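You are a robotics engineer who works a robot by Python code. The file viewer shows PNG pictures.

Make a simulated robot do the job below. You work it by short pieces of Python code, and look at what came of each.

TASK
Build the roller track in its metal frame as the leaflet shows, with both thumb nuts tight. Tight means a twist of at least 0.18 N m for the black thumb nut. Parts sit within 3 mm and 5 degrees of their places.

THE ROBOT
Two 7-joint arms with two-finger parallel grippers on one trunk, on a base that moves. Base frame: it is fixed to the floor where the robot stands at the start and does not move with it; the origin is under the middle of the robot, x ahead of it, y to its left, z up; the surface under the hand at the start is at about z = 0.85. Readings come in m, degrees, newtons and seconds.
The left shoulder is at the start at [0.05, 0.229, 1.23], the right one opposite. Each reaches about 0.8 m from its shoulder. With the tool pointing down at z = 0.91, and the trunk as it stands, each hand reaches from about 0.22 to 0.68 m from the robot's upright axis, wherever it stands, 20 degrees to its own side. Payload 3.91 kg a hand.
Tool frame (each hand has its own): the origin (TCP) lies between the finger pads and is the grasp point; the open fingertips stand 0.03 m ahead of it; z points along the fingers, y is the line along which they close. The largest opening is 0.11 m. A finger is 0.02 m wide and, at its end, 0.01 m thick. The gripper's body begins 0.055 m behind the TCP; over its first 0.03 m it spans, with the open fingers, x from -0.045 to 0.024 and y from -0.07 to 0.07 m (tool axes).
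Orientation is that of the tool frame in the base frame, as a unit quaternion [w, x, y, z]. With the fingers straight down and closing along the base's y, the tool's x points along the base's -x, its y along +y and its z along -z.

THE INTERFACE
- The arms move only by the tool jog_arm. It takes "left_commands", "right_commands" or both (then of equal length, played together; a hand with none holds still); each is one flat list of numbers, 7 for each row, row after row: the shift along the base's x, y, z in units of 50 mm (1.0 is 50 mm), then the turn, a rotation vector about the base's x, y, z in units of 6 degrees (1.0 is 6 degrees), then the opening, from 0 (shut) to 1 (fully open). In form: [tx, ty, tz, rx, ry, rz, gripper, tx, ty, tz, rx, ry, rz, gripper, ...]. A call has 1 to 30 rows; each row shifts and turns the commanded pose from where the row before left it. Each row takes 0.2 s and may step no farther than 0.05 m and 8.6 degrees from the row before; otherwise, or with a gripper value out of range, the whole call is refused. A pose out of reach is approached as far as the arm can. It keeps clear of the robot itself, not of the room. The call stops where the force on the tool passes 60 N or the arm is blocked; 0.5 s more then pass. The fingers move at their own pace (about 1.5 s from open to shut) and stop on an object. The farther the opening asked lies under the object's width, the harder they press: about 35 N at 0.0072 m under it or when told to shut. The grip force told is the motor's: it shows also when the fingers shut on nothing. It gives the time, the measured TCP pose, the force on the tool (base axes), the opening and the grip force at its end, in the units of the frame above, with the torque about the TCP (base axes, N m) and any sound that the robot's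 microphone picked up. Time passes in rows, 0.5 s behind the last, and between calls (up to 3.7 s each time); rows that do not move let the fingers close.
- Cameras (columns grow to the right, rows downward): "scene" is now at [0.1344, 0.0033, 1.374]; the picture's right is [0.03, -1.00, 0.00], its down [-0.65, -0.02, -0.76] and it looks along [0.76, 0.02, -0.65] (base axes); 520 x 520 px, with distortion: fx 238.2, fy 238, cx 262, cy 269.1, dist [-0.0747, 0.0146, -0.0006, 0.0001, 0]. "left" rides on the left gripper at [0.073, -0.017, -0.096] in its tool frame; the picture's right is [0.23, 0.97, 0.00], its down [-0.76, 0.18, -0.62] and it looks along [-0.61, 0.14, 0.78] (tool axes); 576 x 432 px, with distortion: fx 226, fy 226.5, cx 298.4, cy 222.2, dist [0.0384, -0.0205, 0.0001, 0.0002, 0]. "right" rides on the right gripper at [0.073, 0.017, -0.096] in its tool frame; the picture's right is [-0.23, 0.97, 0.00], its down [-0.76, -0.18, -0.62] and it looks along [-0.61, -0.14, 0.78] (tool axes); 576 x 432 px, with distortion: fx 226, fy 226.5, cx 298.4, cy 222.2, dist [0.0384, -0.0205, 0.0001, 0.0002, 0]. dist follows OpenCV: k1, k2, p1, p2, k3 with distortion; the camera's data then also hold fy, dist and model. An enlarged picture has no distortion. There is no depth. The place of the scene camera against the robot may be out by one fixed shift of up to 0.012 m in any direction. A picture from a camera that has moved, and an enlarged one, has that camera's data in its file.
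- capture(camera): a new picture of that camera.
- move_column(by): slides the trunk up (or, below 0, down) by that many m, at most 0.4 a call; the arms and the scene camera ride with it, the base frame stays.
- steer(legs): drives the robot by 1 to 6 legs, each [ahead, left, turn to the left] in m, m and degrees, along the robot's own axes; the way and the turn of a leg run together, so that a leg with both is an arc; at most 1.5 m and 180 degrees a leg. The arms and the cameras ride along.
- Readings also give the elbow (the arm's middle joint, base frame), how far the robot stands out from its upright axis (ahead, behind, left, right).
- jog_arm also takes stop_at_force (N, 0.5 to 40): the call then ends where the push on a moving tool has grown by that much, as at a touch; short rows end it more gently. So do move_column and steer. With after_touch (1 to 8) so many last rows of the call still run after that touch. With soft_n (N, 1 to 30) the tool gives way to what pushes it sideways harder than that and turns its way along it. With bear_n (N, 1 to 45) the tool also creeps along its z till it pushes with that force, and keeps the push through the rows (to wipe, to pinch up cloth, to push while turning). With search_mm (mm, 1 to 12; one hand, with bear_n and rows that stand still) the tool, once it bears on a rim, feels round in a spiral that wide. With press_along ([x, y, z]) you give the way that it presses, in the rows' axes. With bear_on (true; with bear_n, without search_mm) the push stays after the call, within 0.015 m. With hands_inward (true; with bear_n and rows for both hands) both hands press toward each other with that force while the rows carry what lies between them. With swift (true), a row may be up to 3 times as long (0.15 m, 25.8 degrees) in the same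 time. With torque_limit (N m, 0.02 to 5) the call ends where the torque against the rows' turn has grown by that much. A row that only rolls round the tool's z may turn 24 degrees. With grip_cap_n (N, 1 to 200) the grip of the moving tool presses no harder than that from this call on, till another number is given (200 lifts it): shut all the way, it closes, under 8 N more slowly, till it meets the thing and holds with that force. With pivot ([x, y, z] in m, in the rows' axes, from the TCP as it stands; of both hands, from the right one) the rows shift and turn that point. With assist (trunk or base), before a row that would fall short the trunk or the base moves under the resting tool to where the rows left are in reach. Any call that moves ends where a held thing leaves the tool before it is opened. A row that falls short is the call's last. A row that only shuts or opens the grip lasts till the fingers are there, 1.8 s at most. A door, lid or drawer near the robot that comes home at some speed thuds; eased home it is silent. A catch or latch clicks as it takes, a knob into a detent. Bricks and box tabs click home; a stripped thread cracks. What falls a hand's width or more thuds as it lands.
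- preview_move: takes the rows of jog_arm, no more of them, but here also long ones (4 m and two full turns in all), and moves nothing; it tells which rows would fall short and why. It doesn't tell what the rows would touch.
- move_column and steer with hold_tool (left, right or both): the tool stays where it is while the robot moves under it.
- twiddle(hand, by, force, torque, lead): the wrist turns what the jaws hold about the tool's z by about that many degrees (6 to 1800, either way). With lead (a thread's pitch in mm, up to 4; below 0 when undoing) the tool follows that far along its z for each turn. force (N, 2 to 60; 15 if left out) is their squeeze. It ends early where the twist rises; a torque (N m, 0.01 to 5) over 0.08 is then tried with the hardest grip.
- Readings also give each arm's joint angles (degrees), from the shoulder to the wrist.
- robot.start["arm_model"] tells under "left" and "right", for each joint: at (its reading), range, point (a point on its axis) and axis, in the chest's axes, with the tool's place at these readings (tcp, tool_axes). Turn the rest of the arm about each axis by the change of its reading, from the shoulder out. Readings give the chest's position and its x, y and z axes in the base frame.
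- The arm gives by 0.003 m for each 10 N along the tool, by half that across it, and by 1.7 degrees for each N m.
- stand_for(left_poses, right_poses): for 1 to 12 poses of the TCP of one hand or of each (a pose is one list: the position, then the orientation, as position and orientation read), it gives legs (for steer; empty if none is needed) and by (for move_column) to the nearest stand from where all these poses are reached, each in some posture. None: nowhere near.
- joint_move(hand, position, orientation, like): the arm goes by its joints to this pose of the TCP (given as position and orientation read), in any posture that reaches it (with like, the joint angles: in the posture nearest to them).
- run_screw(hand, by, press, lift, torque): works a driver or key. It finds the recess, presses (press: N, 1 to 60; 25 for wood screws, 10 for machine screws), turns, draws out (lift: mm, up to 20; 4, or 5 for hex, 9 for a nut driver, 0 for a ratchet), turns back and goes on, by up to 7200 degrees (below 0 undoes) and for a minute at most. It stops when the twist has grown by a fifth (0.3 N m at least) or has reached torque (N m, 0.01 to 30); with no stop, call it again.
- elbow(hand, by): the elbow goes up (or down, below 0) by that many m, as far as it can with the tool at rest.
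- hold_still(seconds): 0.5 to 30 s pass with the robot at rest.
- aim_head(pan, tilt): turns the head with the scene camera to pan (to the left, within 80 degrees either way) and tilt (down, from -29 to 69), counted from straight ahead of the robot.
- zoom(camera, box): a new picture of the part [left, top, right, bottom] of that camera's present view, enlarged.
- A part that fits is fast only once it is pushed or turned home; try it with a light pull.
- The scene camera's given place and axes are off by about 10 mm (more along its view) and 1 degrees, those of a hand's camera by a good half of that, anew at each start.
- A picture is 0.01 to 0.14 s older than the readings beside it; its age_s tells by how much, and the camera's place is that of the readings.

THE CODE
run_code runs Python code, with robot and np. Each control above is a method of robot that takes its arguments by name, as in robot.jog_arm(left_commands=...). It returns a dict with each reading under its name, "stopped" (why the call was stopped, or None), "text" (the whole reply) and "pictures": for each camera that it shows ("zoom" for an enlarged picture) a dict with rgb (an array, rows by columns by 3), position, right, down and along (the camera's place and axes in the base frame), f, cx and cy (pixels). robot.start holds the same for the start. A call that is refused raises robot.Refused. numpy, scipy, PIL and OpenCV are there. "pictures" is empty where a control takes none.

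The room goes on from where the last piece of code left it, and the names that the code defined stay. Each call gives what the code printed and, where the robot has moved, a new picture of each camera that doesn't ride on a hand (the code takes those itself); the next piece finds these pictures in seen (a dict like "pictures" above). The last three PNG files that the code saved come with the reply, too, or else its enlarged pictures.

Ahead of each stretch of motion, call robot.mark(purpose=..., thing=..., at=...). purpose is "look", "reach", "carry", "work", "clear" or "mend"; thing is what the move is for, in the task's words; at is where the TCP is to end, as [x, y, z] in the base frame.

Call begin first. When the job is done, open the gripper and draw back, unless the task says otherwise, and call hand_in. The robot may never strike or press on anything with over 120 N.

Request:
begin()

```text
The code runs in /workdir/runs/start0.
time_s: 0.0
left_position: [0.2788, 0.2158, 1.2177]
left_orientation: [-0.001, 0.0, 1.0, 0.0]
left_ft_force: [0.3, 0.3, 0.4]
left_wrist_torque: [-0.01, 0.04, -0.01]
left_gripper_width: 0.1102
left_grip_force: 0.0
left_joint angles: [-13.8, 127.8, 46.4, 130.8, -44.9, 84.6, -121.1]
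left_elbow: [0.1126, 0.464, 1.4227]
right_position: [0.414, -0.0457, 1.1841]
right_orientation: [0.0, 0.0, 1.0, 0.0]
right_ft_force: [-0.3, 0.3, 0.2]
right_wrist_torque: [0.01, -0.04, -0.02]
right_gripper_width: 0.1099
right_grip_force: 0.0
right_joint angles: [96.6, 20.5, -71.6, 97.6, -80.6, 109.5, -100.2]
right_elbow: [0.3445, -0.3199, 1.269]
trunk travel left (down, up): [-0.45, 0.053]
robot x, y, heading: [-0.0027, -0.0004, 0.1]
stands out: [0.459, 0.295, 0.535, 0.383]
chest position: [-0.0012, -0.0008, 1.2298]
chest axes: [[1.0, 0.0, 0.0], [0.0, 1.0, 0.0], [0.0, 0.0, 1.0]]
head pan, tilt: [1.8, 40.7]
at 0 s; pictures: scene
```

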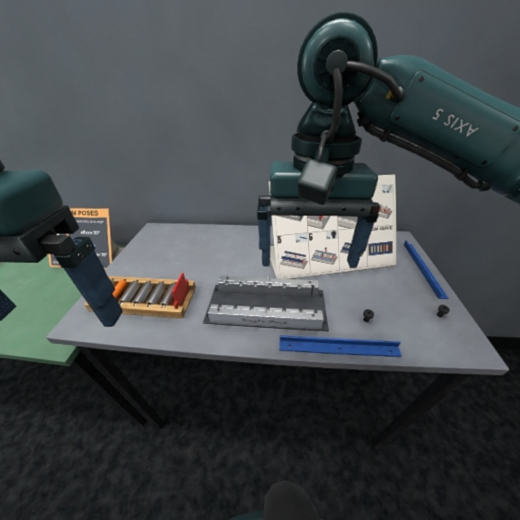

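```python
from PIL import Image
import os, json
print(os.getcwd())
print(robot.start.keys())
print(robot.start["arm_model"])
def save(p,name,scale=1):
    im=Image.fromarray(np.asarray(p['rgb']).astype(np.uint8))
    if scale!=1: im=im.resize((int(im.width*scale),int(im.height*scale)),Image.LANCZOS)
    im.save(name)
r=robot.zoom(camera="scene",box=[265,160,405,300]); z=r['pictures']['zoom']; print({k:(v if k!='rgb' else v.shape) for k,v in z.items()}); save(z,'z1.png')
r=robot.capture(camera="right"); pr=r['pictures']['right']; print({k:(v if k!='rgb' else v.shape) for k,v in pr.items()}); save(pr,'r.png',1.6)
r=robot.capture(camera="left"); pl=r['pictures']['left']; save(pl,'l.png',1.6)
print(r.keys())
```

```text
/workdir/runs/start0
dict_keys(['stopped', 'text', 'time_s', 'left_position', 'left_orientation', 'left_ft_force', 'left_wrist_torque', 'left_gripper_width', 'left_grip_force', 'left_joint angles', 'left_elbow', 'right_position', 'right_orientation', 'right_ft_force', 'right_wrist_torque', 'right_gripper_width', 'right_grip_force', 'right_joint angles', 'right_elbow', 'trunk travel left (down, up)', 'robot x, y, heading', 'stands out', 'chest position', 'chest axes', 'head pan, tilt', 'pictures', 'arm_model'])
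{'left': {'at': [-13.85, 127.84, 46.38, 130.77, -44.88, 84.61, -121.13], 'range': [[-66.0, 170.0], [-23.0, 147.0], [-147.0, 147.0], [2.0, 144.0], [-164.0, 164.0], [-115.0, 115.0], [-172.0, 172.0]], 'point': [[0.05, 0.1646, 0.0], [0.05, 0.229, 0.0], [0.0637, 0.3024, 0.0554], [0.1116, 0.4649, 0.1924], [0.1738, 0.3893, 0.1976], [0.2789, 0.2155, 0.1785], [0.2789, 0.2155, 0.1235]], 'axis': [[0.0, -1.0, 0.0], [0.9709, 0.0, -0.2393], [-0.1468, -0.7898, -0.5956], [0.5724, 0.4232, -0.7023], [-0.515, 0.852, 0.0936], [0.8558, 0.5173, 0.0003], [-0.0004, 0.0001, 1.0]], 'slides': [False, False, False, False, False, False, False], 'tcp': [0.279, 0.2155, -0.0115], 'tool_axes': [[-1.0, -0.0003, -0.0004], [-0.0003, 1.0, -0.0001], [0.0004, -0.0001, -1.0]]}, 'right': {'at': [96.57, 20.48, -71.59, 97.6, -80.65, 109.54, -100.24], 'range': [[-66.0, 170.0], [-23.0, 147.0], [-147.0, 147.0], [2.0, 144.0], [-164.0, 164.0], [-115.0, 115.0], [-172.0, 172.0]], 'point': [[0.05, -0.1646, 0.0], [0.05, -0.229, 0.0], [0.1365, -0.2615, 0.01], [0.3444, -0.3197, 0.0403], [0.3797, -0.2353, 0.0754], [0.414, -0.0461, 0.1437], [0.414, -0.0461, 0.0887]], 'axis': [[0.0, -1.0, 0.0], [0.1144, 0.0, -0.9934], [0.9306, -0.3499, 0.1072], [-0.2184, -0.2959, 0.9299], [0.168, 0.9273, 0.3345], [-0.984, 0.1781, 0.0004], [-0.0003, 0.0002, -1.0]], 'slides': [False, False, False, False, False, False, False], 'tcp': [0.4139, -0.0461, -0.0463], 'tool_axes': [[-1.0, 0.0004, 0.0003], [0.0004, 1.0, 0.0002], [-0.0003, 0.0002, -1.0]]}}
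{'position': array([0.1344, 0.0033, 1.374 ]), 'right': array([ 0.0315, -0.9995,  0.    ]), 'down': array([-0.6511, -0.0205, -0.7587]), 'along': array([ 0.7583,  0.0239, -0.6515]), 'f': 849.1, 'cx': -10.9, 'cy': 405.6, 'age_s': 0.025, 'rgb': (520, 520, 3)}
{'position': array([ 0.3416, -0.0272,  1.2798]), 'right': array([2.261e-01, 9.741e-01, 3.000e-04]), 'down': array([ 0.7617, -0.177 ,  0.6232]), 'along': array([ 0.6071, -0.1407, -0.7821]), 'f': 226.0, 'cx': 298.4, 'cy': 222.2, 'fy': 226.5, 'dist': array([ 0.0384, -0.0205,  0.0001,  0.0002,  0.    ]), 'model': 'radial', 'age_s': 0.045, 'rgb': (432, 576, 3)}
dict_keys(['stopped', 'text', 'taken', 'pictures'])
at 0 s; pictures: z1.png, r.png, l.png
```

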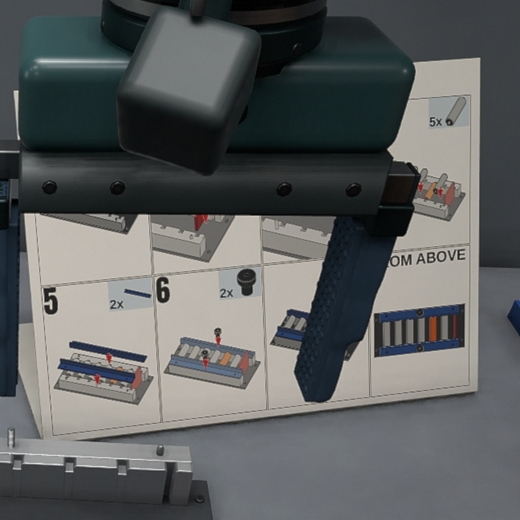

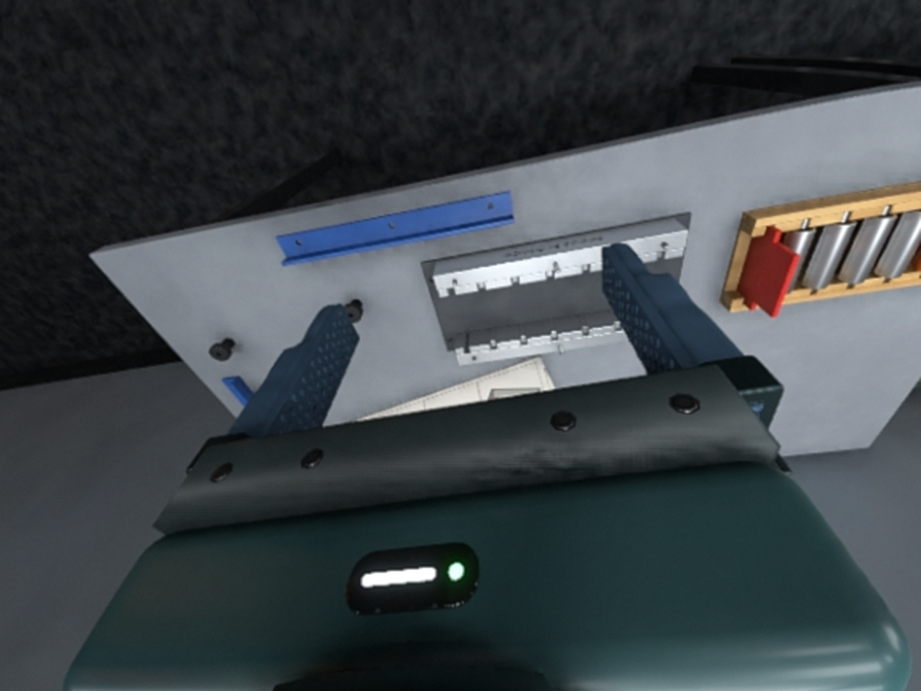

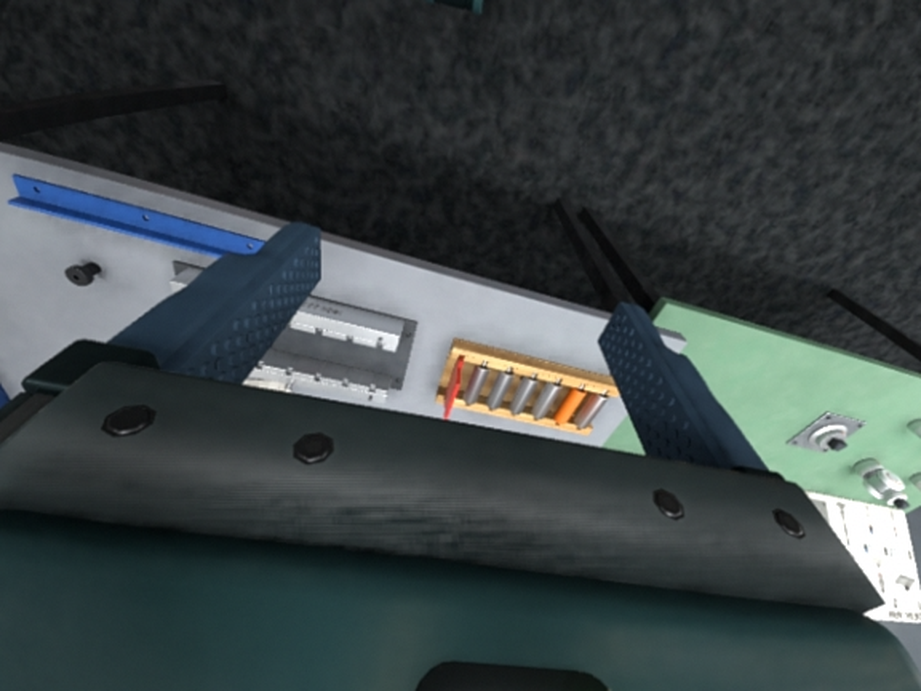

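```python
Z={}
def zoom(cam,box,name,scale=1.7):
    r=robot.zoom(camera=cam,box=list(box)); z=r['pictures']['zoom']; Z[name]=z; save(z,name+'.png',scale); return z
zoom('scene',[195,235,335,375],'frame0')
zoom('scene',[100,245,205,350],'tray0')
zoom('scene',[270,225,470,425],'rest0')
```

```text
at 0 s; pictures: frame0.png, tray0.png, rest0.png
```

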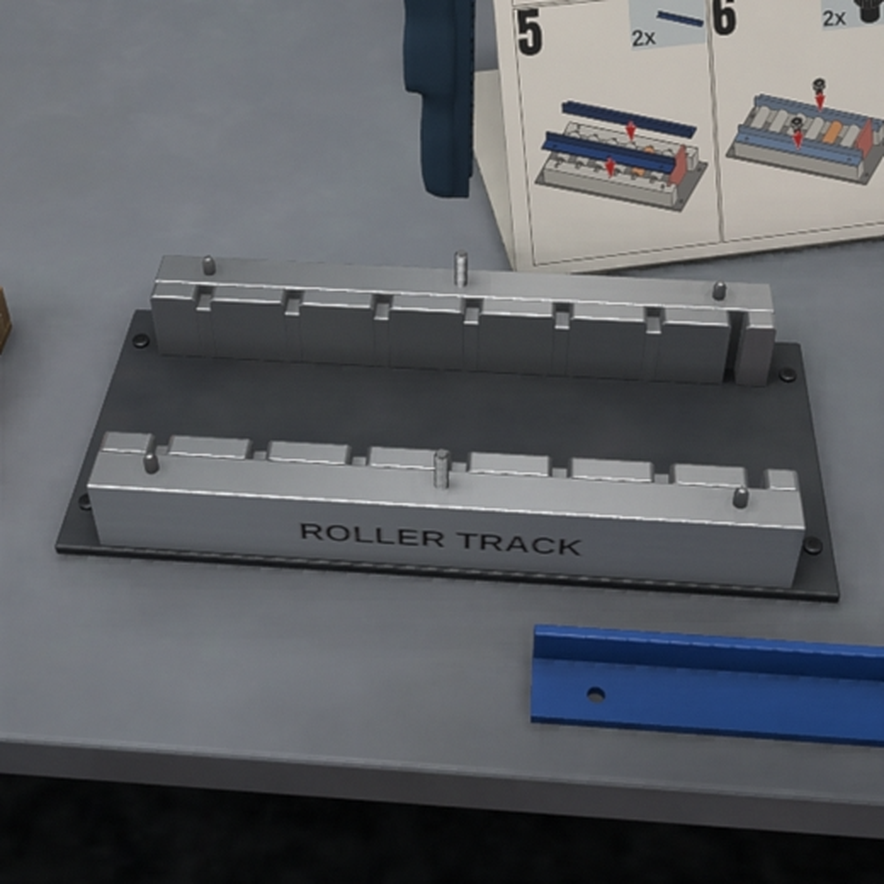

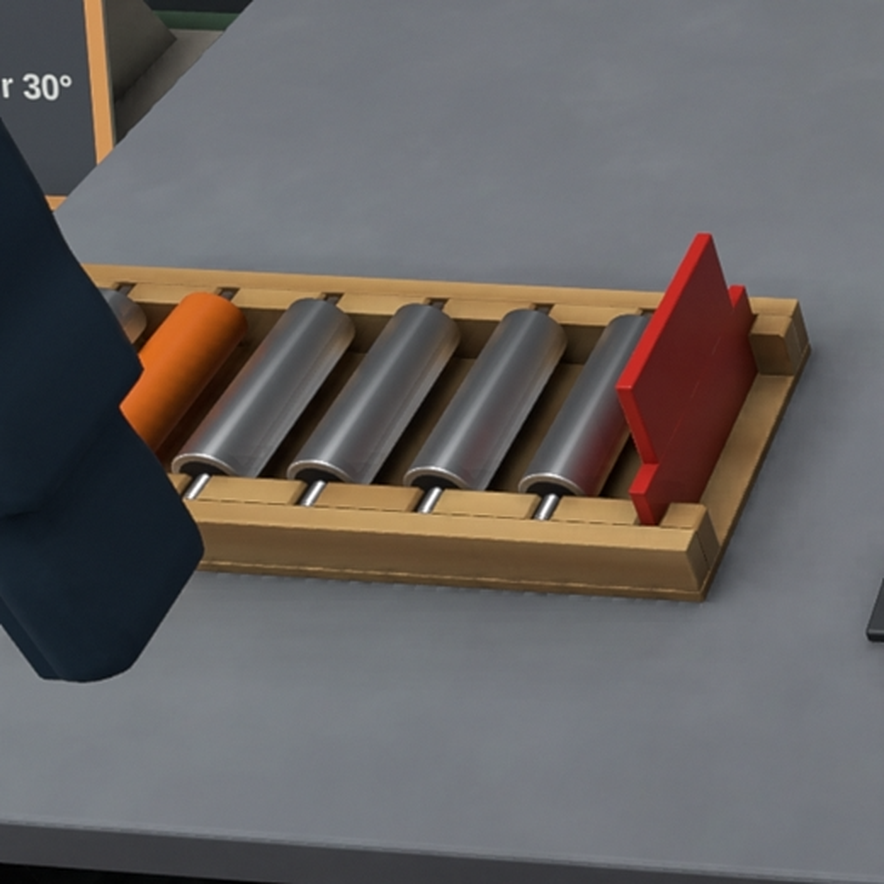

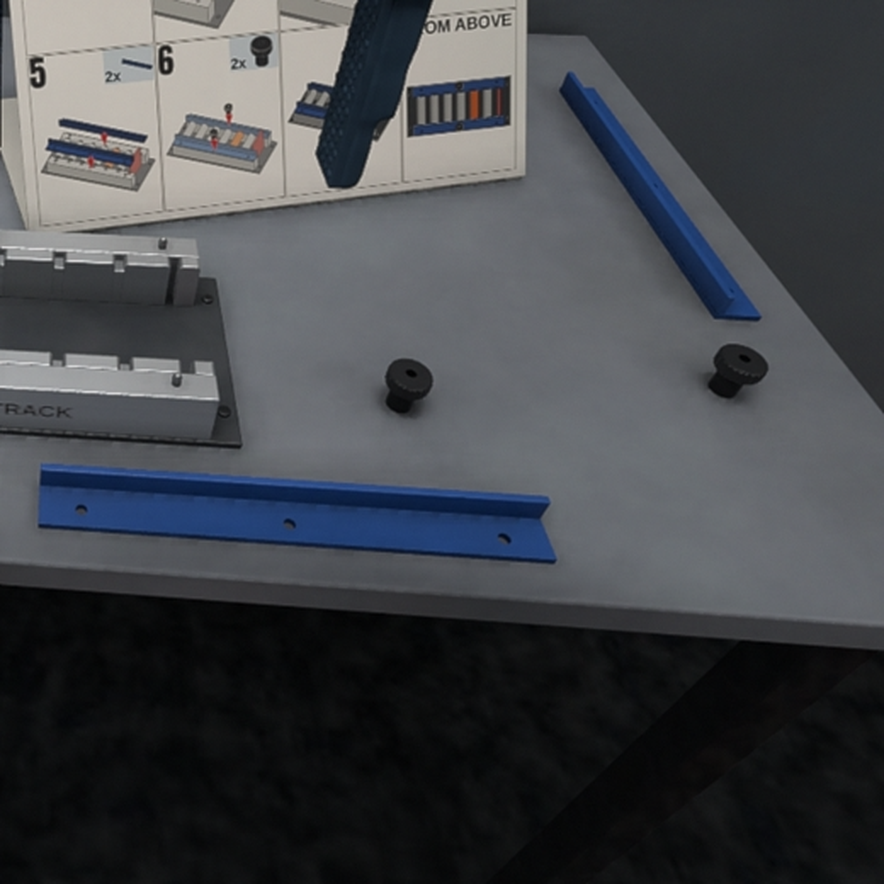

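```python
zoom('scene',[272,225,342,295],'leaf56',2)
zoom('scene',[335,205,405,275],'leaf78',2)
zoom('scene',[345,170,405,230],'leaf4',2)
```

```text
at 0 s; pictures: leaf56.png, leaf78.png, leaf4.png
```

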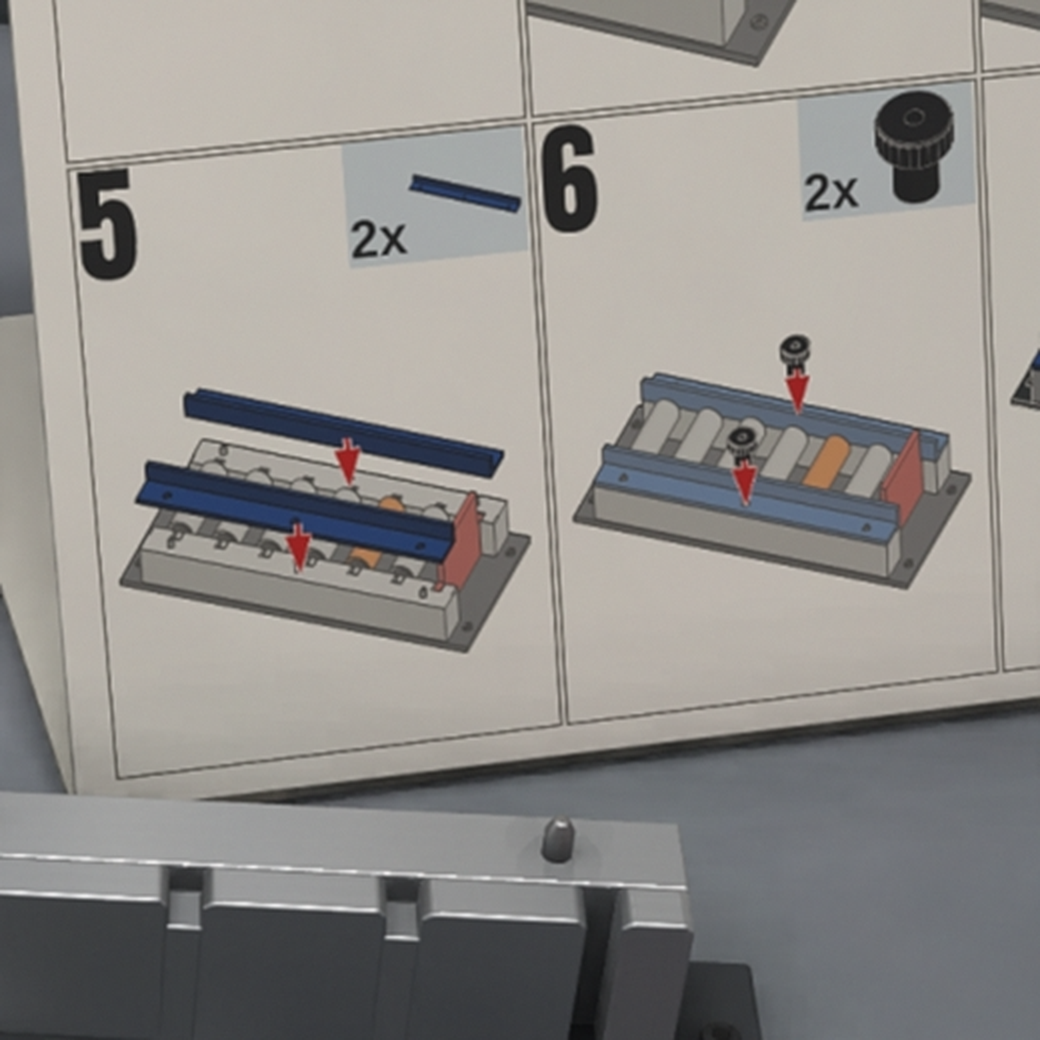

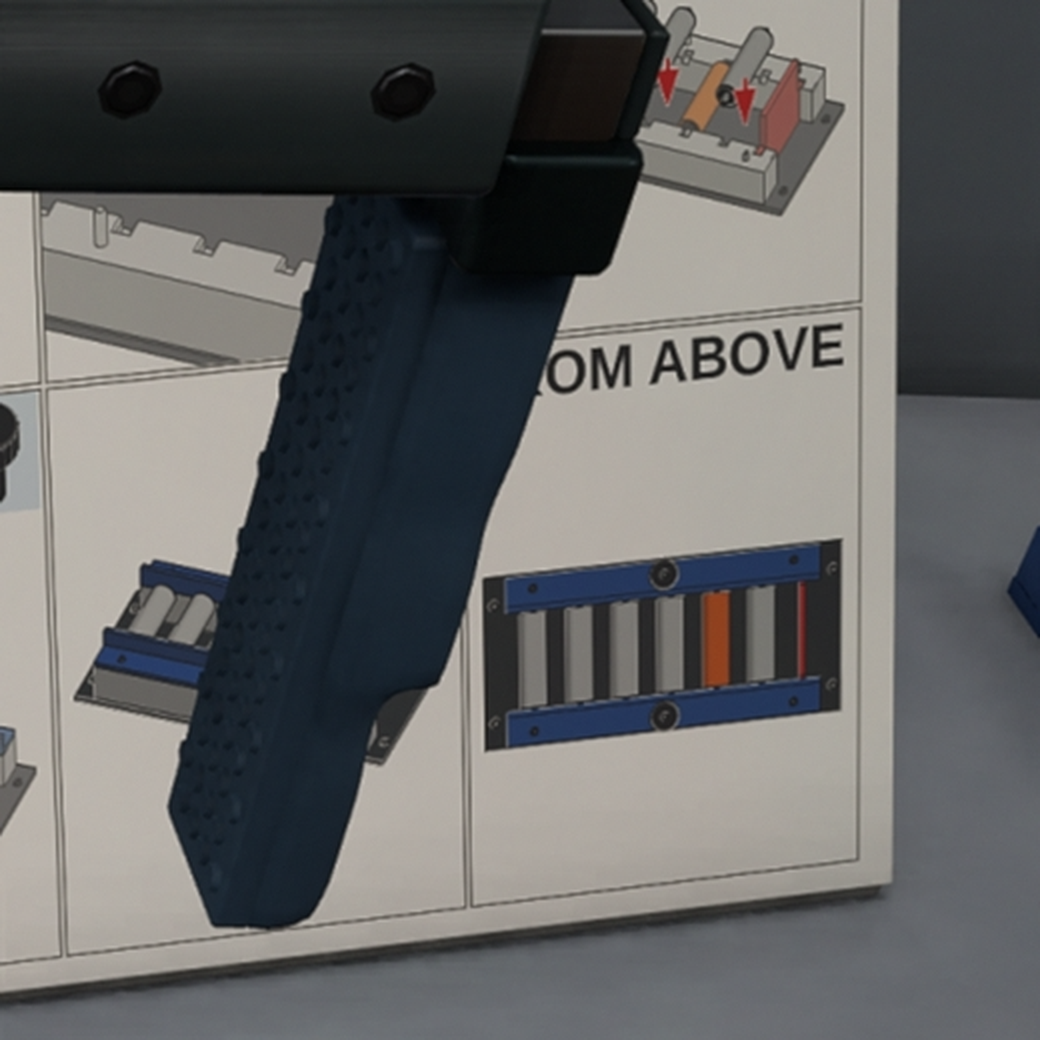

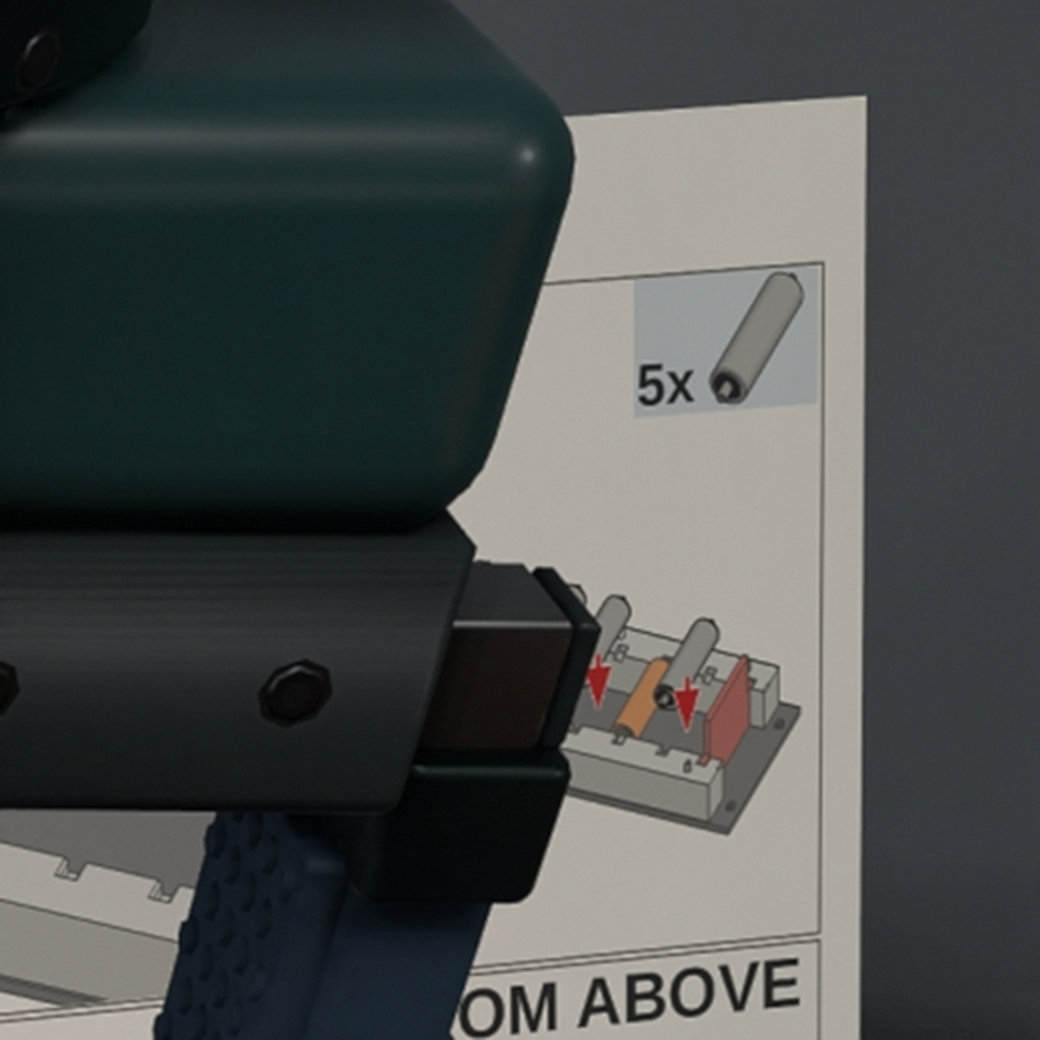

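```python
import cv2
from scipy.spatial.transform import Rotation as Rot
def ray(p,u,v):
    if 'dist' in p and p['dist'] is not None:
        K=np.array([[p['f'],0,p['cx']],[0,p.get('fy',p['f']),p['cy']],[0,0,1]])
        xy=cv2.undistortPoints(np.array([[[u,v]]],float),K,np.array(p['dist'],float))[0,0]
    else:
        xy=np.array([(u-p['cx'])/p['f'],(v-p['cy'])/p.get('fy',p['f'])])
    d=np.array(p['right'])*xy[0]+np.array(p['down'])*xy[1]+np.array(p['along'])
    return np.array(p['position']),d/np.linalg.norm(d)
def onz(p,u,v,z,s=1):
    o,d=ray(p,(u+.5)/s-.5,(v+.5)/s-.5); return o+d*(z-o[2])/d[2]
def proj(p,X):
    X=np.array(X,float)-p['position']; c=np.array([X@p['right'],X@p['down'],X@p['along']])
    x,y=c[0]/c[2],c[1]/c[2]
    if 'dist' in p and p['dist'] is not None:
        k1,k2,p1,p2,k3=p['dist']; r2=x*x+y*y; k=1+k1*r2+k2*r2*r2+k3*r2**3
        x,y=x*k+2*p1*x*y+p2*(r2+2*x*x), y*k+p1*(r2+2*y*y)+2*p2*x*y
    return np.array([p['f']*x+p['cx'],p.get('fy',p['f'])*y+p['cy']])
def tri(obs):
    A=np.zeros((3,3));b=np.zeros(3);R=[]
    for p,u,v,s in obs:
        o,d=ray(p,(u+.5)/s-.5,(v+.5)/s-.5); M=np.eye(3)-np.outer(d,d); A+=M;b+=M@o;R.append((o,M))
    X=np.linalg.solve(A,b); return X,[round(float(np.linalg.norm(M@(X-o))*1000),1) for o,M in R]
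np.set_printoptions(precision=4,suppress=True)
zoom('right',[255,95,445,285],'Rframe0',2)
zoom('right',[445,95,575,225],'Rtray0',2)
zoom('left',[265,185,395,315],'Ltray0',2)
for k in ['Rframe0','Rtray0','Ltray0']: print({a:(v if a!='rgb' else v.shape) for a,v in Z[k].items()})
```

```text
{'position': array([ 0.3416, -0.0272,  1.2798]), 'right': array([0.2261, 0.9741, 0.0003]), 'down': array([ 0.7617, -0.177 ,  0.6232]), 'along': array([ 0.6071, -0.1407, -0.7821]), 'f': 523.0, 'cx': 170.6, 'cy': 290.6, 'age_s': 0.045, 'rgb': (435, 576, 3)}
{'position': array([ 0.3416, -0.0272,  1.2798]), 'right': array([0.2261, 0.9741, 0.0003]), 'down': array([ 0.7617, -0.177 ,  0.6232]), 'along': array([ 0.6071, -0.1407, -0.7821]), 'f': 760.6, 'cx': -418.6, 'cy': 425.8, 'age_s': 0.045, 'rgb': (435, 576, 3)}
{'position': array([0.2073, 0.1975, 1.3132]), 'right': array([-0.2279,  0.9737, -0.0007]), 'down': array([0.7618, 0.1788, 0.6226]), 'along': array([ 0.6064,  0.1414, -0.7825]), 'f': 761.7, 'cx': 182.5, 'cy': 124.9, 'age_s': 0.041, 'rgb': (435, 576, 3)}
at 0 s; pictures: Rframe0.png, Rtray0.png, Ltray0.png
```

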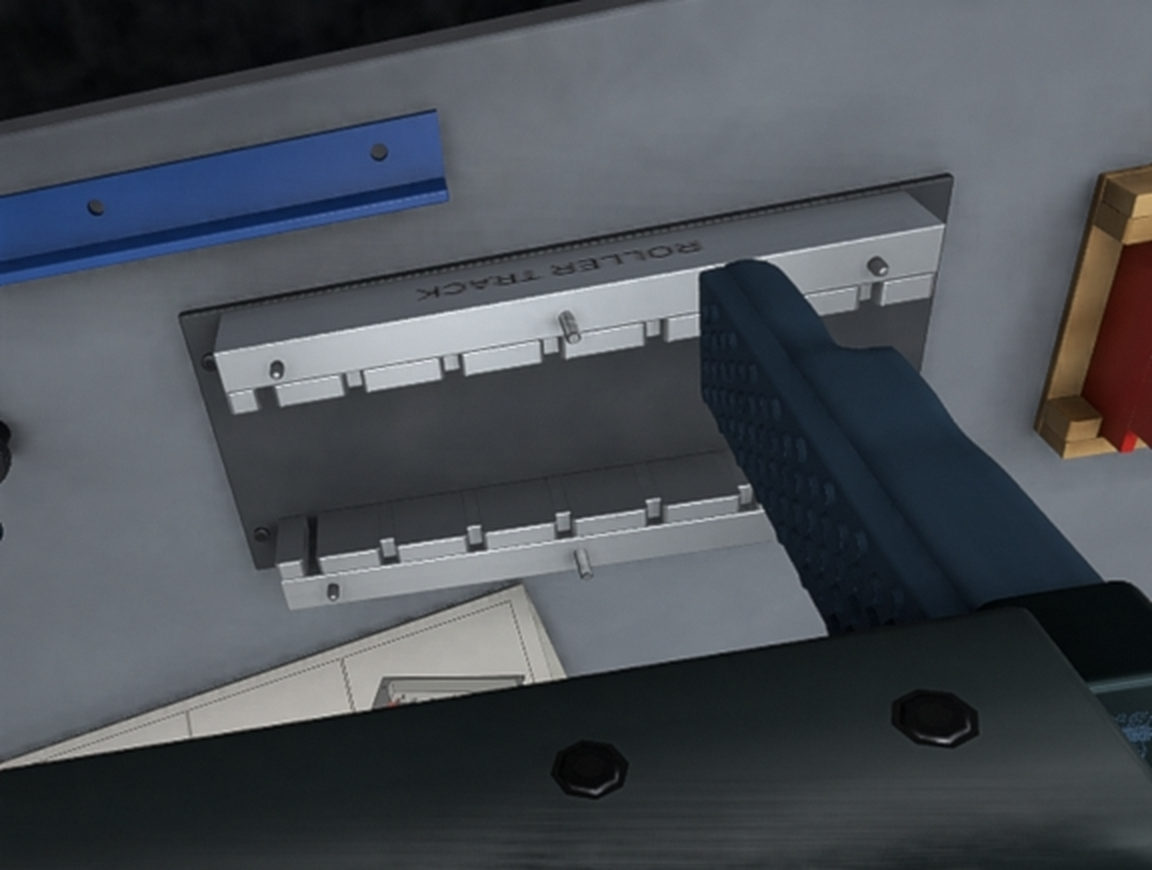

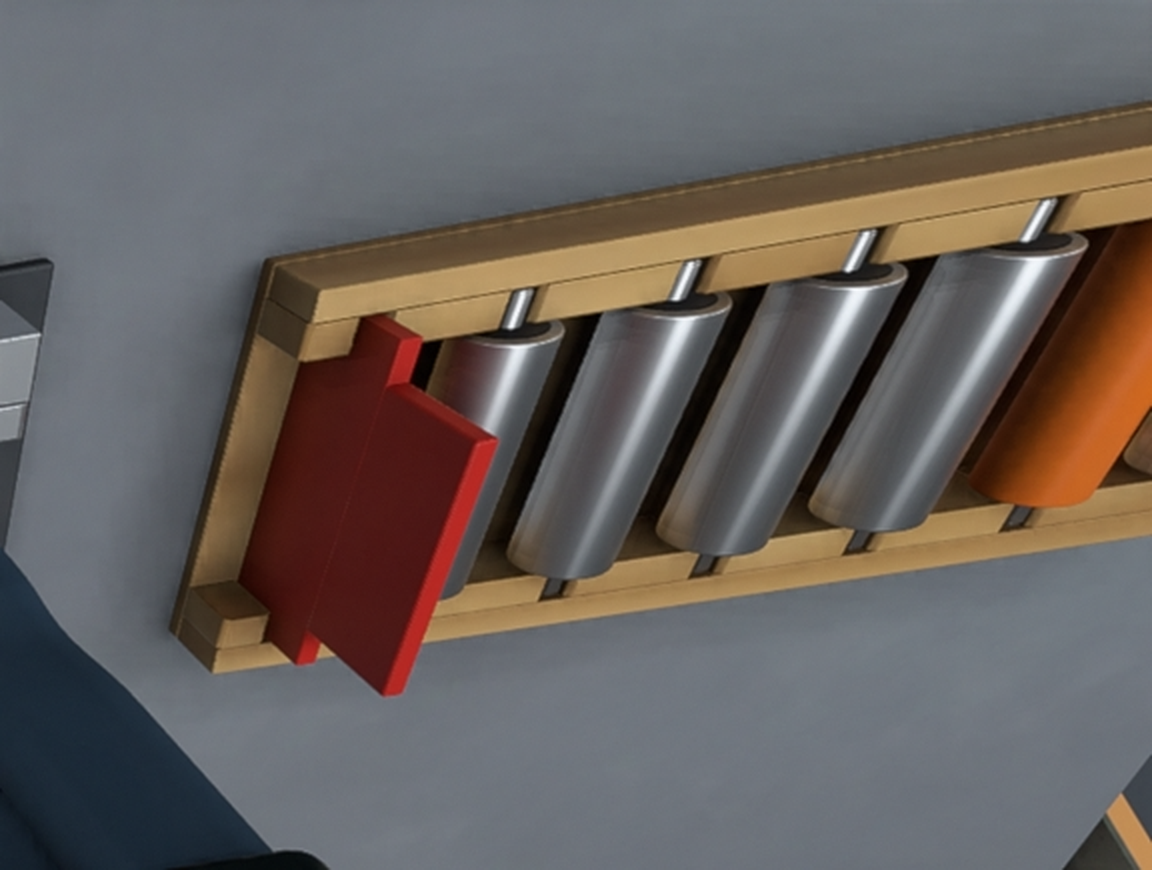

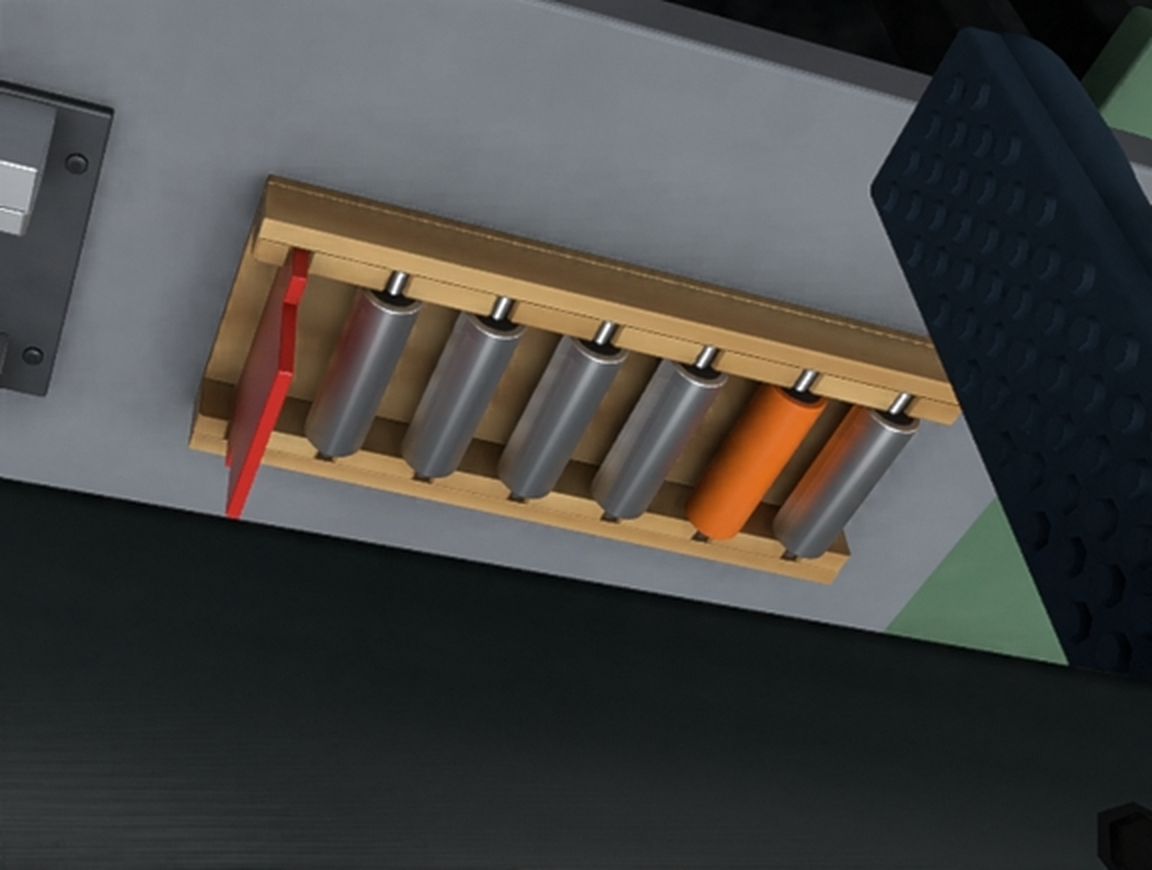

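```python
F=Z['frame0'];RF=Z['Rframe0'];T=Z['tray0'];RT=Z['Rtray0'];LT=Z['Ltray0'];RE=Z['rest0']
for n,o in dict(
 pinNL=[(F,151,452,1.7),(RF,882,269,2)],
 studN=[(F,442,453,1.7),(RF,573,335,2)],
 pinNR=[(F,741,489,1.7),(RF,277,373,2)],
 studF=[(F,461,254,1.7),(RF,586,573,2)],
 pinFR=[(F,720,283,1.7),(RF,333,595,2)],
 bNL=[(F,56,547,1.7),(RF,953,178,2),(LT,114,110,2)],
 bNR=[(F,839,595,1.7),(RF,179,316,2)],
 bFR=[(F,800,344,1.7),(RF,257,570,2)],
 redN=[(T,624,387,1.7),(RT,487,440,2),(LT,286,373,2)],
 redF=[(T,704,235,1.7),(RT,393,694,2),(LT,233,517,2)],
 trayNR=[(T,704,600,1.7),(RT,268,258,2),(LT,270,176,2)],
 holeL=[(F,596,694,1.7),(RF,379,152,2)],
 ).items():
    print(n,*tri(o))
for n,(u,v) in dict(h1=(81,510),h2=(290,523),h3=(504,538),nut1=(399,405),nut2=(723,390),r2a=(760,318),r2b=(716,317),r2c=(597,90),leafL=(28,232),leafR=(525,177),tabl=(884,630)).items():
    print(n,onz(RE,u,v,0.85,1.7))
```

```text
pinNL [0.5345 0.1327 0.8988] [3.7, 3.7]
studN [0.5291 0.0135 0.9094] [6.1, 6.1]
pinNR [ 0.5329 -0.1086  0.8839] [9.1, 9.1]
studF [0.6264 0.0066 0.932 ] [5.8, 5.8]
pinFR [ 0.6365 -0.1093  0.9059] [9.4, 9.4]
bNL [0.526  0.1786 0.8466] [4.9, 5.3, 1.0]
bNR [ 0.5263 -0.1588  0.8189] [10.3, 10.3]
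bFR [ 0.6702 -0.162   0.8314] [11.1, 11.1]
redN [0.5632 0.253  0.9254] [3.9, 1.2, 2.9]
redF [0.6351 0.247  0.9293] [4.2, 0.9, 3.5]
trayNR [0.5401 0.239  0.845 ] [5.5, 3.4, 2.7]
holeL [ 0.4718 -0.0498  0.8255] [8.3, 8.3]
h1 [ 0.454  -0.0549  0.85  ]
h2 [ 0.4493 -0.1784  0.85  ]
h3 [ 0.4435 -0.3016  0.85  ]
nut1 [ 0.5379 -0.2693  0.85  ]
nut2 [ 0.5571 -0.4901  0.85  ]
r2a [ 0.6235 -0.5527  0.85  ]
r2b [ 0.6235 -0.5215  0.85  ]
r2c [ 0.9117 -0.5678  0.85  ]
leafL [ 0.6978 -0.027   0.85  ]
leafR [ 0.7792 -0.4477  0.85  ]
tabl [ 0.3951 -0.487   0.85  ]
at 0 s; pictures: none, as the robot has not moved
```

```python
def quat(yaw,tilt=0):
    # tool down, turned by yaw about base z; tilt>0 leans fingers forward (along the tool's -x)
    R0=Rot.from_quat([0,1,0,0])
    R=Rot.from_euler('z',yaw,degrees=True)*Rot.from_euler('y',-tilt,degrees=True)*R0
    x,y,z,w=R.as_quat(); return [w,x,y,z]
def P(x,y,z,yaw,tilt=0): return [x,y,z]+quat(yaw,tilt)
L=[P(0.6,0.25,0.92,0),P(0.6,0.48,0.89,0),P(0.585,-0.13,0.92,0),P(0.585,-0.13,1.0,0),P(0.6,0.48,0.98,0)]
R_=[P(0.46,-0.18,0.885,90),P(0.76,-0.54,0.885,0),P(0.76,-0.54,0.98,0),P(0.54,0.01,0.92,90),P(0.63,0.01,0.92,-90),P(0.557,-0.49,0.9,0)]
try:
    r=robot.stand_for(left_poses=L,right_poses=R_); print(r['text'])
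    r=robot.stand_for(left_poses=L); print(r['text'])
    r=robot.stand_for(right_poses=R_); print(r['text'])
except Exception as e: print(e)
zoom('scene',[160,320,360,520],'under',1.5)
zoom('scene',[385,225,475,315],'rail2',2)
s=robot.start['pictures']['scene']; print(onz(s,290,483,0.3),onz(s,290,483,0.15),onz(s,260,514,0.3),onz(s,375,445,0),onz(s,162,425,0))
```

```text
legs: [[0.225, -0.075, 0.0]]
by: 0.0
legs: [[0.225, 0.0, 0.0]]
by: 0.0
legs: [[0.225, -0.15, 0.0], [0.0, 0.0, 15.0]]
by: 0.0
[ 0.2443 -0.0906  0.3   ] [ 0.2597 -0.1037  0.15  ] [0.1605 0.0107 0.3   ] [ 0.4267 -0.5414  0.    ] [0.4839 0.5296 0.    ]
at 0 s; pictures: scene, under.png, rail2.png
```

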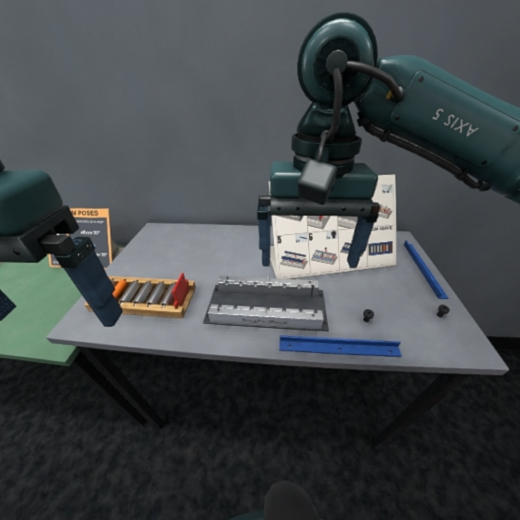

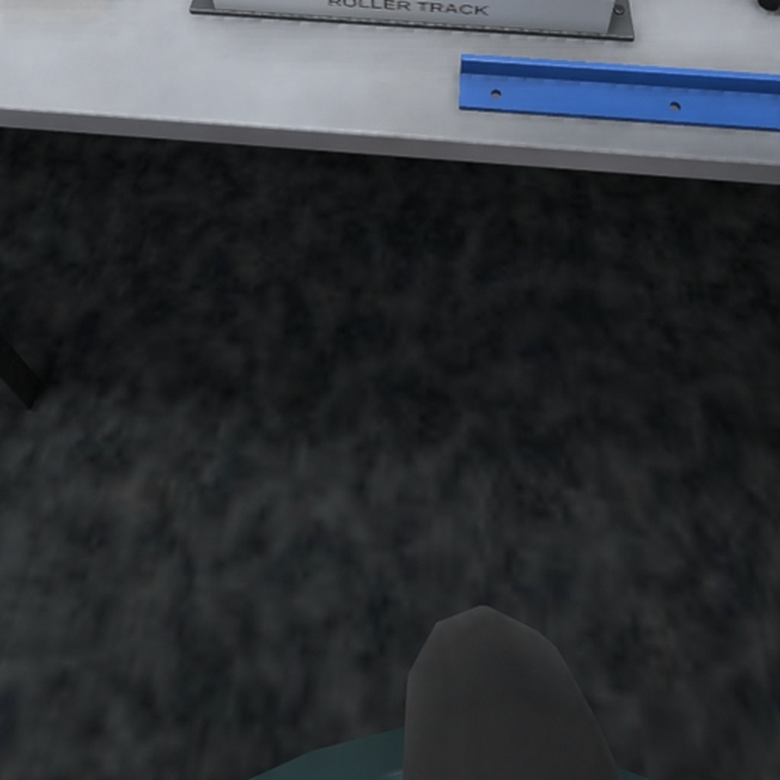

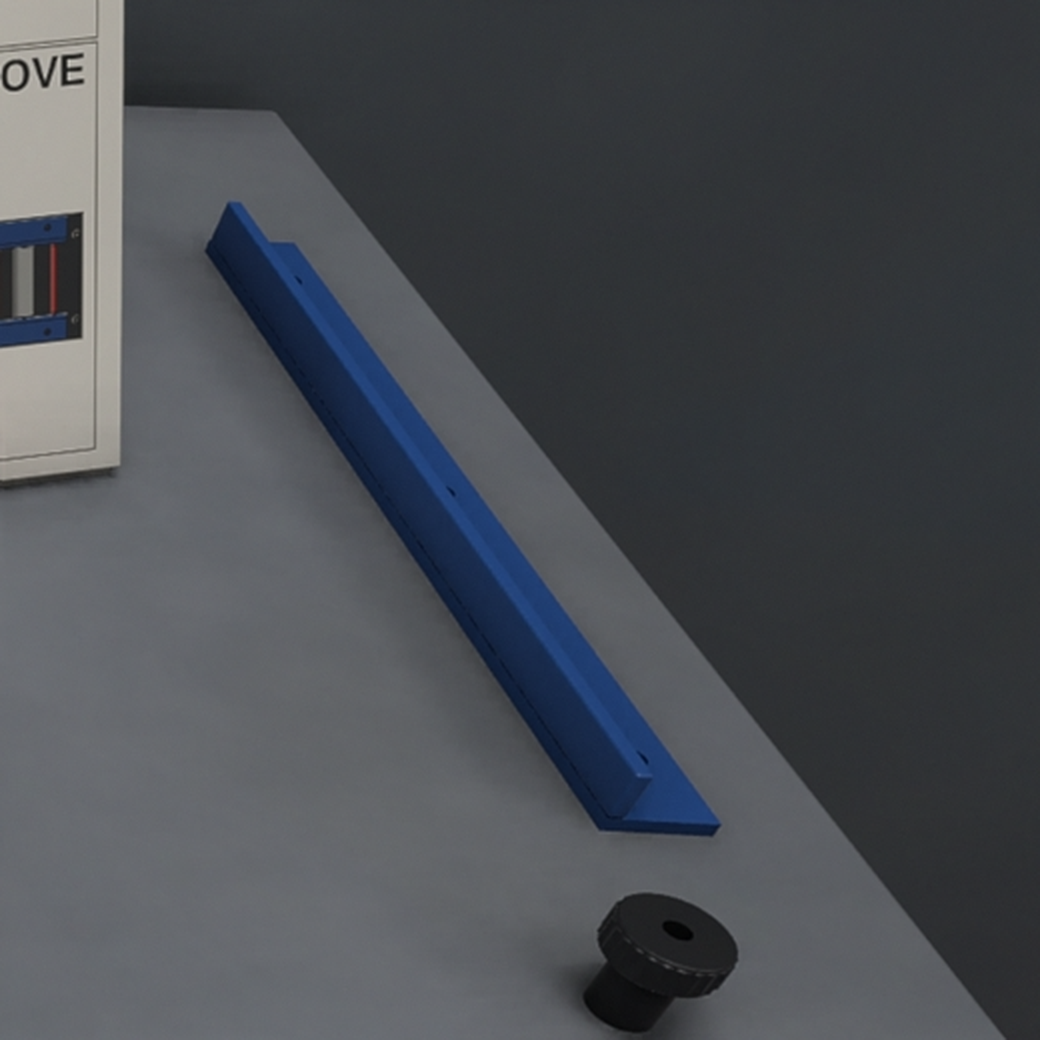

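```python
S={k:v for k,v in robot.start.items()}
def upd(r):
    for k,v in r.items():
        if k not in('pictures','text'): S[k]=v
    return r
def q2R(q): return Rot.from_quat([q[1],q[2],q[3],q[0]])
def Ry(yaw,tilt=0): return q2R(quat(yaw,tilt))
def cur(h): return np.array(S[h+'_position'],float),q2R(S[h+'_orientation'])
def ypr(R):
    return (R*Rot.from_quat([0,1,0,0]).inv()).as_euler('ZYX',degrees=True)
def rows_from(poses,p0,R0):
    rows=[]
    for p,R,g in poses:
        rows+= list((np.array(p)-p0)/0.05)+list(np.degrees((R*R0.inv()).as_rotvec())/6)+[float(np.clip(g,0,1))]
        p0,R0=np.array(p),R
    return [float(x) for x in rows]
def prev(h,pl,sh=np.zeros(3)):
    p0,R0=cur(h)
    rows=rows_from([(np.array(p[:3])-sh,Ry(*p[3:]),1) for p in pl],p0,R0)
    print(h,robot.preview_move(**{h+'_commands':rows})['text'])
sh=np.array([0.215,-0.075,0])
prev('right',[(0.48,-0.33,1.10,60),(0.46,-0.18,0.98,88),(0.46,-0.18,0.89,88),(0.46,-0.18,0.97,88),(0.54,0.01,0.97,88),(0.54,0.01,0.92,88),(0.54,-0.1,1.02,60),(0.70,-0.54,1.0,0),(0.76,-0.54,0.97,-2),(0.76,-0.54,0.89,-2),(0.72,-0.54,1.0,-2),(0.55,-0.3,1.0,60),(0.62,0.01,0.98,88),(0.62,0.01,0.92,88)],sh)
prev('left',[(0.56,0.25,1.05,0),(0.6,0.25,0.94,-2),(0.6,0.25,1.0,-2),(0.585,-0.13,1.0,-2),(0.585,-0.13,0.93,-2),(0.585,-0.13,1.0,-2),(0.61,0.48,0.98,-2),(0.61,0.48,0.89,-2)],sh)
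```

```text
right right hand would fall short: row 2, 3, 4, 9, 10, 13, 14 (row 2: joint 4, 7 at its end (1 is at the shoulder); short by 0.194 m and 28.0 degrees; another posture of the arm reaches the last pose; with assist the robot looks for a place from which the rows are in reach)
left left hand would fall short: row 4, 5, 6, 7, 8 (row 4: joint 1, 2 at its end (1 is at the shoulder); short by 0.181 m and 0.0 degrees; another posture of the arm reaches the last pose; with assist the robot looks for a place from which the rows are in reach)
at 0 s; pictures: scene
```

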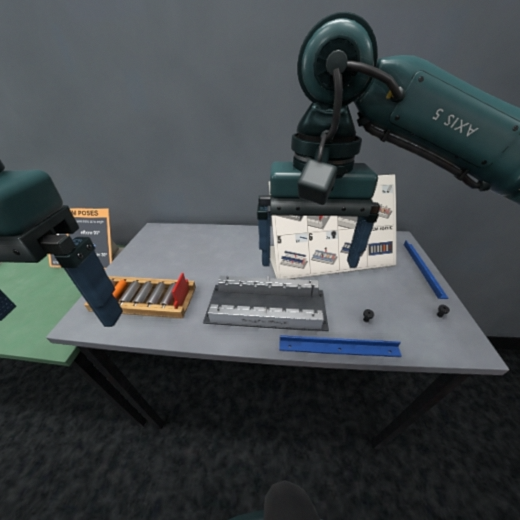

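```python
from scipy.optimize import least_squares
AM=robot.start['arm_model']
def fk(h,q):
    m=AM[h]; R=np.eye(3); t=np.zeros(3); pts=[]
    for i in range(7):
        a=np.array(m['axis'][i]); a/=np.linalg.norm(a); p=np.array(m['point'][i])
        pts.append(R@p+t)
        Ri=Rot.from_rotvec(a*np.radians(q[i]-m['at'][i])).as_matrix()
        t=R@(p-Ri@p)+t; R=R@Ri
    return R@np.array(m['tcp'])+t, R@np.array(m['tool_axes']).T, pts
def iks(h,p,R,chest,n=30,seed=0):
    rng=np.random.default_rng(seed); lim=np.array(AM[h]['range']); out=[]
    tp=np.array(p)-chest; Rm=R.as_matrix()
    def f(q):
        a,b,_=fk(h,q); return np.r_[(a-tp)*10,Rot.from_matrix(b@Rm.T).as_rotvec()]
    for i in range(n):
        q0=lim[:,0]+rng.random(7)*(lim[:,1]-lim[:,0])
        s=least_squares(f,q0,bounds=(lim[:,0],lim[:,1]),max_nfev=60)
        if s.cost<1e-6:
            mg=np.min(np.minimum(s.x-lim[:,0],lim[:,1]-s.x)); out.append((mg,s.x,fk(h,s.x)[2][3]+chest))
    out.sort(key=lambda o:-o[0]); return out
ch=np.array([0.215,-0.075,1.23])
for h,p in [('left',(0.6,0.25,0.94,0)),('left',(0.585,-0.13,0.93,0)),('left',(0.585,-0.13,1.0,0)),('left',(0.61,0.48,0.89,0)),('right',(0.46,-0.18,0.89,88)),('right',(0.46,-0.18,0.89,-92)),('right',(0.54,0.01,0.92,88)),('right',(0.54,0.01,0.92,-92)),('right',(0.76,-0.54,0.89,0))]:
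    o=iks(h,p[:3],Ry(p[3]),ch,n=16)
    print(h,p,len(o))
    for mg,q,e in o[:5]: print('   ',round(mg),np.round(q),np.round(e,2))
```

```text
left (0.6, 0.25, 0.94, 0) 5
    29 [ 57.  70. -71. 115.  75. -83.  43.] [0.37 0.44 1.17]
    29 [  61.   71.  -75.  115. -104.   82. -136.] [0.37 0.44 1.18]
    29 [  54.   70.  -67.  115. -105.   85. -137.] [0.37 0.44 1.16]
    16 [  27.   61.  -33.  115. -115.   99. -142.] [0.35 0.42 1.09]
    1 [-48. 146.   4. 115. 116. -29.  37.] [0.47 0.33 1.39]
left (0.585, -0.13, 0.93, 0) 6
    29 [  81.    6. -101.   95. -100.   79.  -89.] [0.57 0.16 1.18]
    28 [  82.    5. -102.   95.  -99.   78.  -89.] [0.57 0.16 1.18]
    19 [ 64.   6. -83.  95.  65. -96.  86.] [0.55 0.17 1.1 ]
    19 [ 64.   6. -83.  95.  65. -96.  86.] [0.55 0.17 1.1 ]
    17 [ 106.   -6. -127.   95.  107.  -51.   89.] [0.56 0.11 1.3 ]
left (0.585, -0.13, 1.0, 0) 7
    25 [ 105.    2. -113.   98.  103.  -66.   90.] [0.57 0.15 1.31]
    23 [ 81.   7. -88.  98. -99.  92. -89.] [0.57 0.17 1.18]
    20 [ 116.   -3. -123.   98.  -65.   55.  -94.] [0.55 0.12 1.35]
    18 [  76.    6.  -83.   98. -103.   97.  -90.] [0.57 0.17 1.16]
    8 [  66.    4.  -73.   98.   68. -107.   87.] [0.55 0.16 1.11]
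left (0.61, 0.48, 0.89, 0) 6
    43 [ 39.  78. -56.  78.  84. -72.  -1.] [0.33 0.45 1.17]
    27 [ 90.   9. 120.  78. -97. -61. -85.] [0.57 0.22 1.22]
    24 [ 11.  61.  -6.  78.  61. -91.  -7.] [0.31 0.42 1.09]
    7 [ 106.   21.  140.   78. -128.  -42.  -76.] [0.54 0.28 1.29]
    4 [  19.   33.   26.   78. -160.  110.  150.] [0.36 0.33 0.99]
right (0.46, -0.18, 0.89, 88) 3
    10 [ 57.  38. -94. 134.  54. -91.   9.] [ 0.48 -0.48  1.09]
    10 [ 101.   18. -137.  134.   64.  -52.   32.] [ 0.56 -0.39  1.27]
    1 [  20.   30.  -58.  134. -144.  114.  165.] [ 0.37 -0.45  0.97]
right (0.46, -0.18, 0.89, -92) 5
    10 [  70.   36. -107.  134. -122.   82.   15.] [ 0.51 -0.47  1.13]
    10 [  45.   38.  -82.  134. -130.   98.    2.] [ 0.45 -0.48  1.05]
    1 [  20.   30.  -58.  134. -144.  114.  -15.] [ 0.37 -0.45  0.97]
    0 [  18.   29.  -56.  134. -145.  115.  -16.] [ 0.36 -0.44  0.97]
    0 [ 111.    6. -147.  134. -117.   37.   43.] [ 0.56 -0.32  1.32]
right (0.54, 0.01, 0.92, 88) 3
    24 [ 71.   1. -95.  97.  71. -87.   9.] [ 0.56 -0.29  1.13]
    21 [ 64.   1. -88.  97.  65. -94.   6.] [ 0.54 -0.29  1.1 ]
    2 [  73.    1.  -96.   97. -107.   86. -170.] [ 0.56 -0.29  1.14]
right (0.54, 0.01, 0.92, -92) 6
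    24 [  72.    1.  -95.   97. -108.   87.    9.] [ 0.56 -0.29  1.13]
    23 [  67.    1.  -91.   97. -113.   92.    8.] [ 0.55 -0.29  1.11]
    21 [  65.    1.  -88.   97. -115.   94.    7.] [ 0.55 -0.29  1.1 ]
    19 [  62.    1.  -86.   97. -117.   96.    5.] [ 0.54 -0.29  1.09]
    0 [ 111.  -16. -131.   97.  111.  -44. -172.] [ 0.54 -0.2   1.32]
right (0.76, -0.54, 0.89, 0) 8
    37 [ 67.  49. -76.  51.  81. -78.   1.] [ 0.47 -0.52  1.15]
    35 [ 63.  48. -68.  51.  76. -80.   0.] [ 0.47 -0.52  1.14]
    25 [  84.    2.  115.   51. -102.  -67.  -52.] [ 0.57 -0.33  1.19]
    17 [ 46.  30.  -6.  51.  25. -98. -15.] [ 0.47 -0.46  1.06]
    3 [  46.   33.  -13.   51. -147.   96.  169.] [ 0.47 -0.47  1.06]
at 0 s; pictures: none, as the robot has not moved
```

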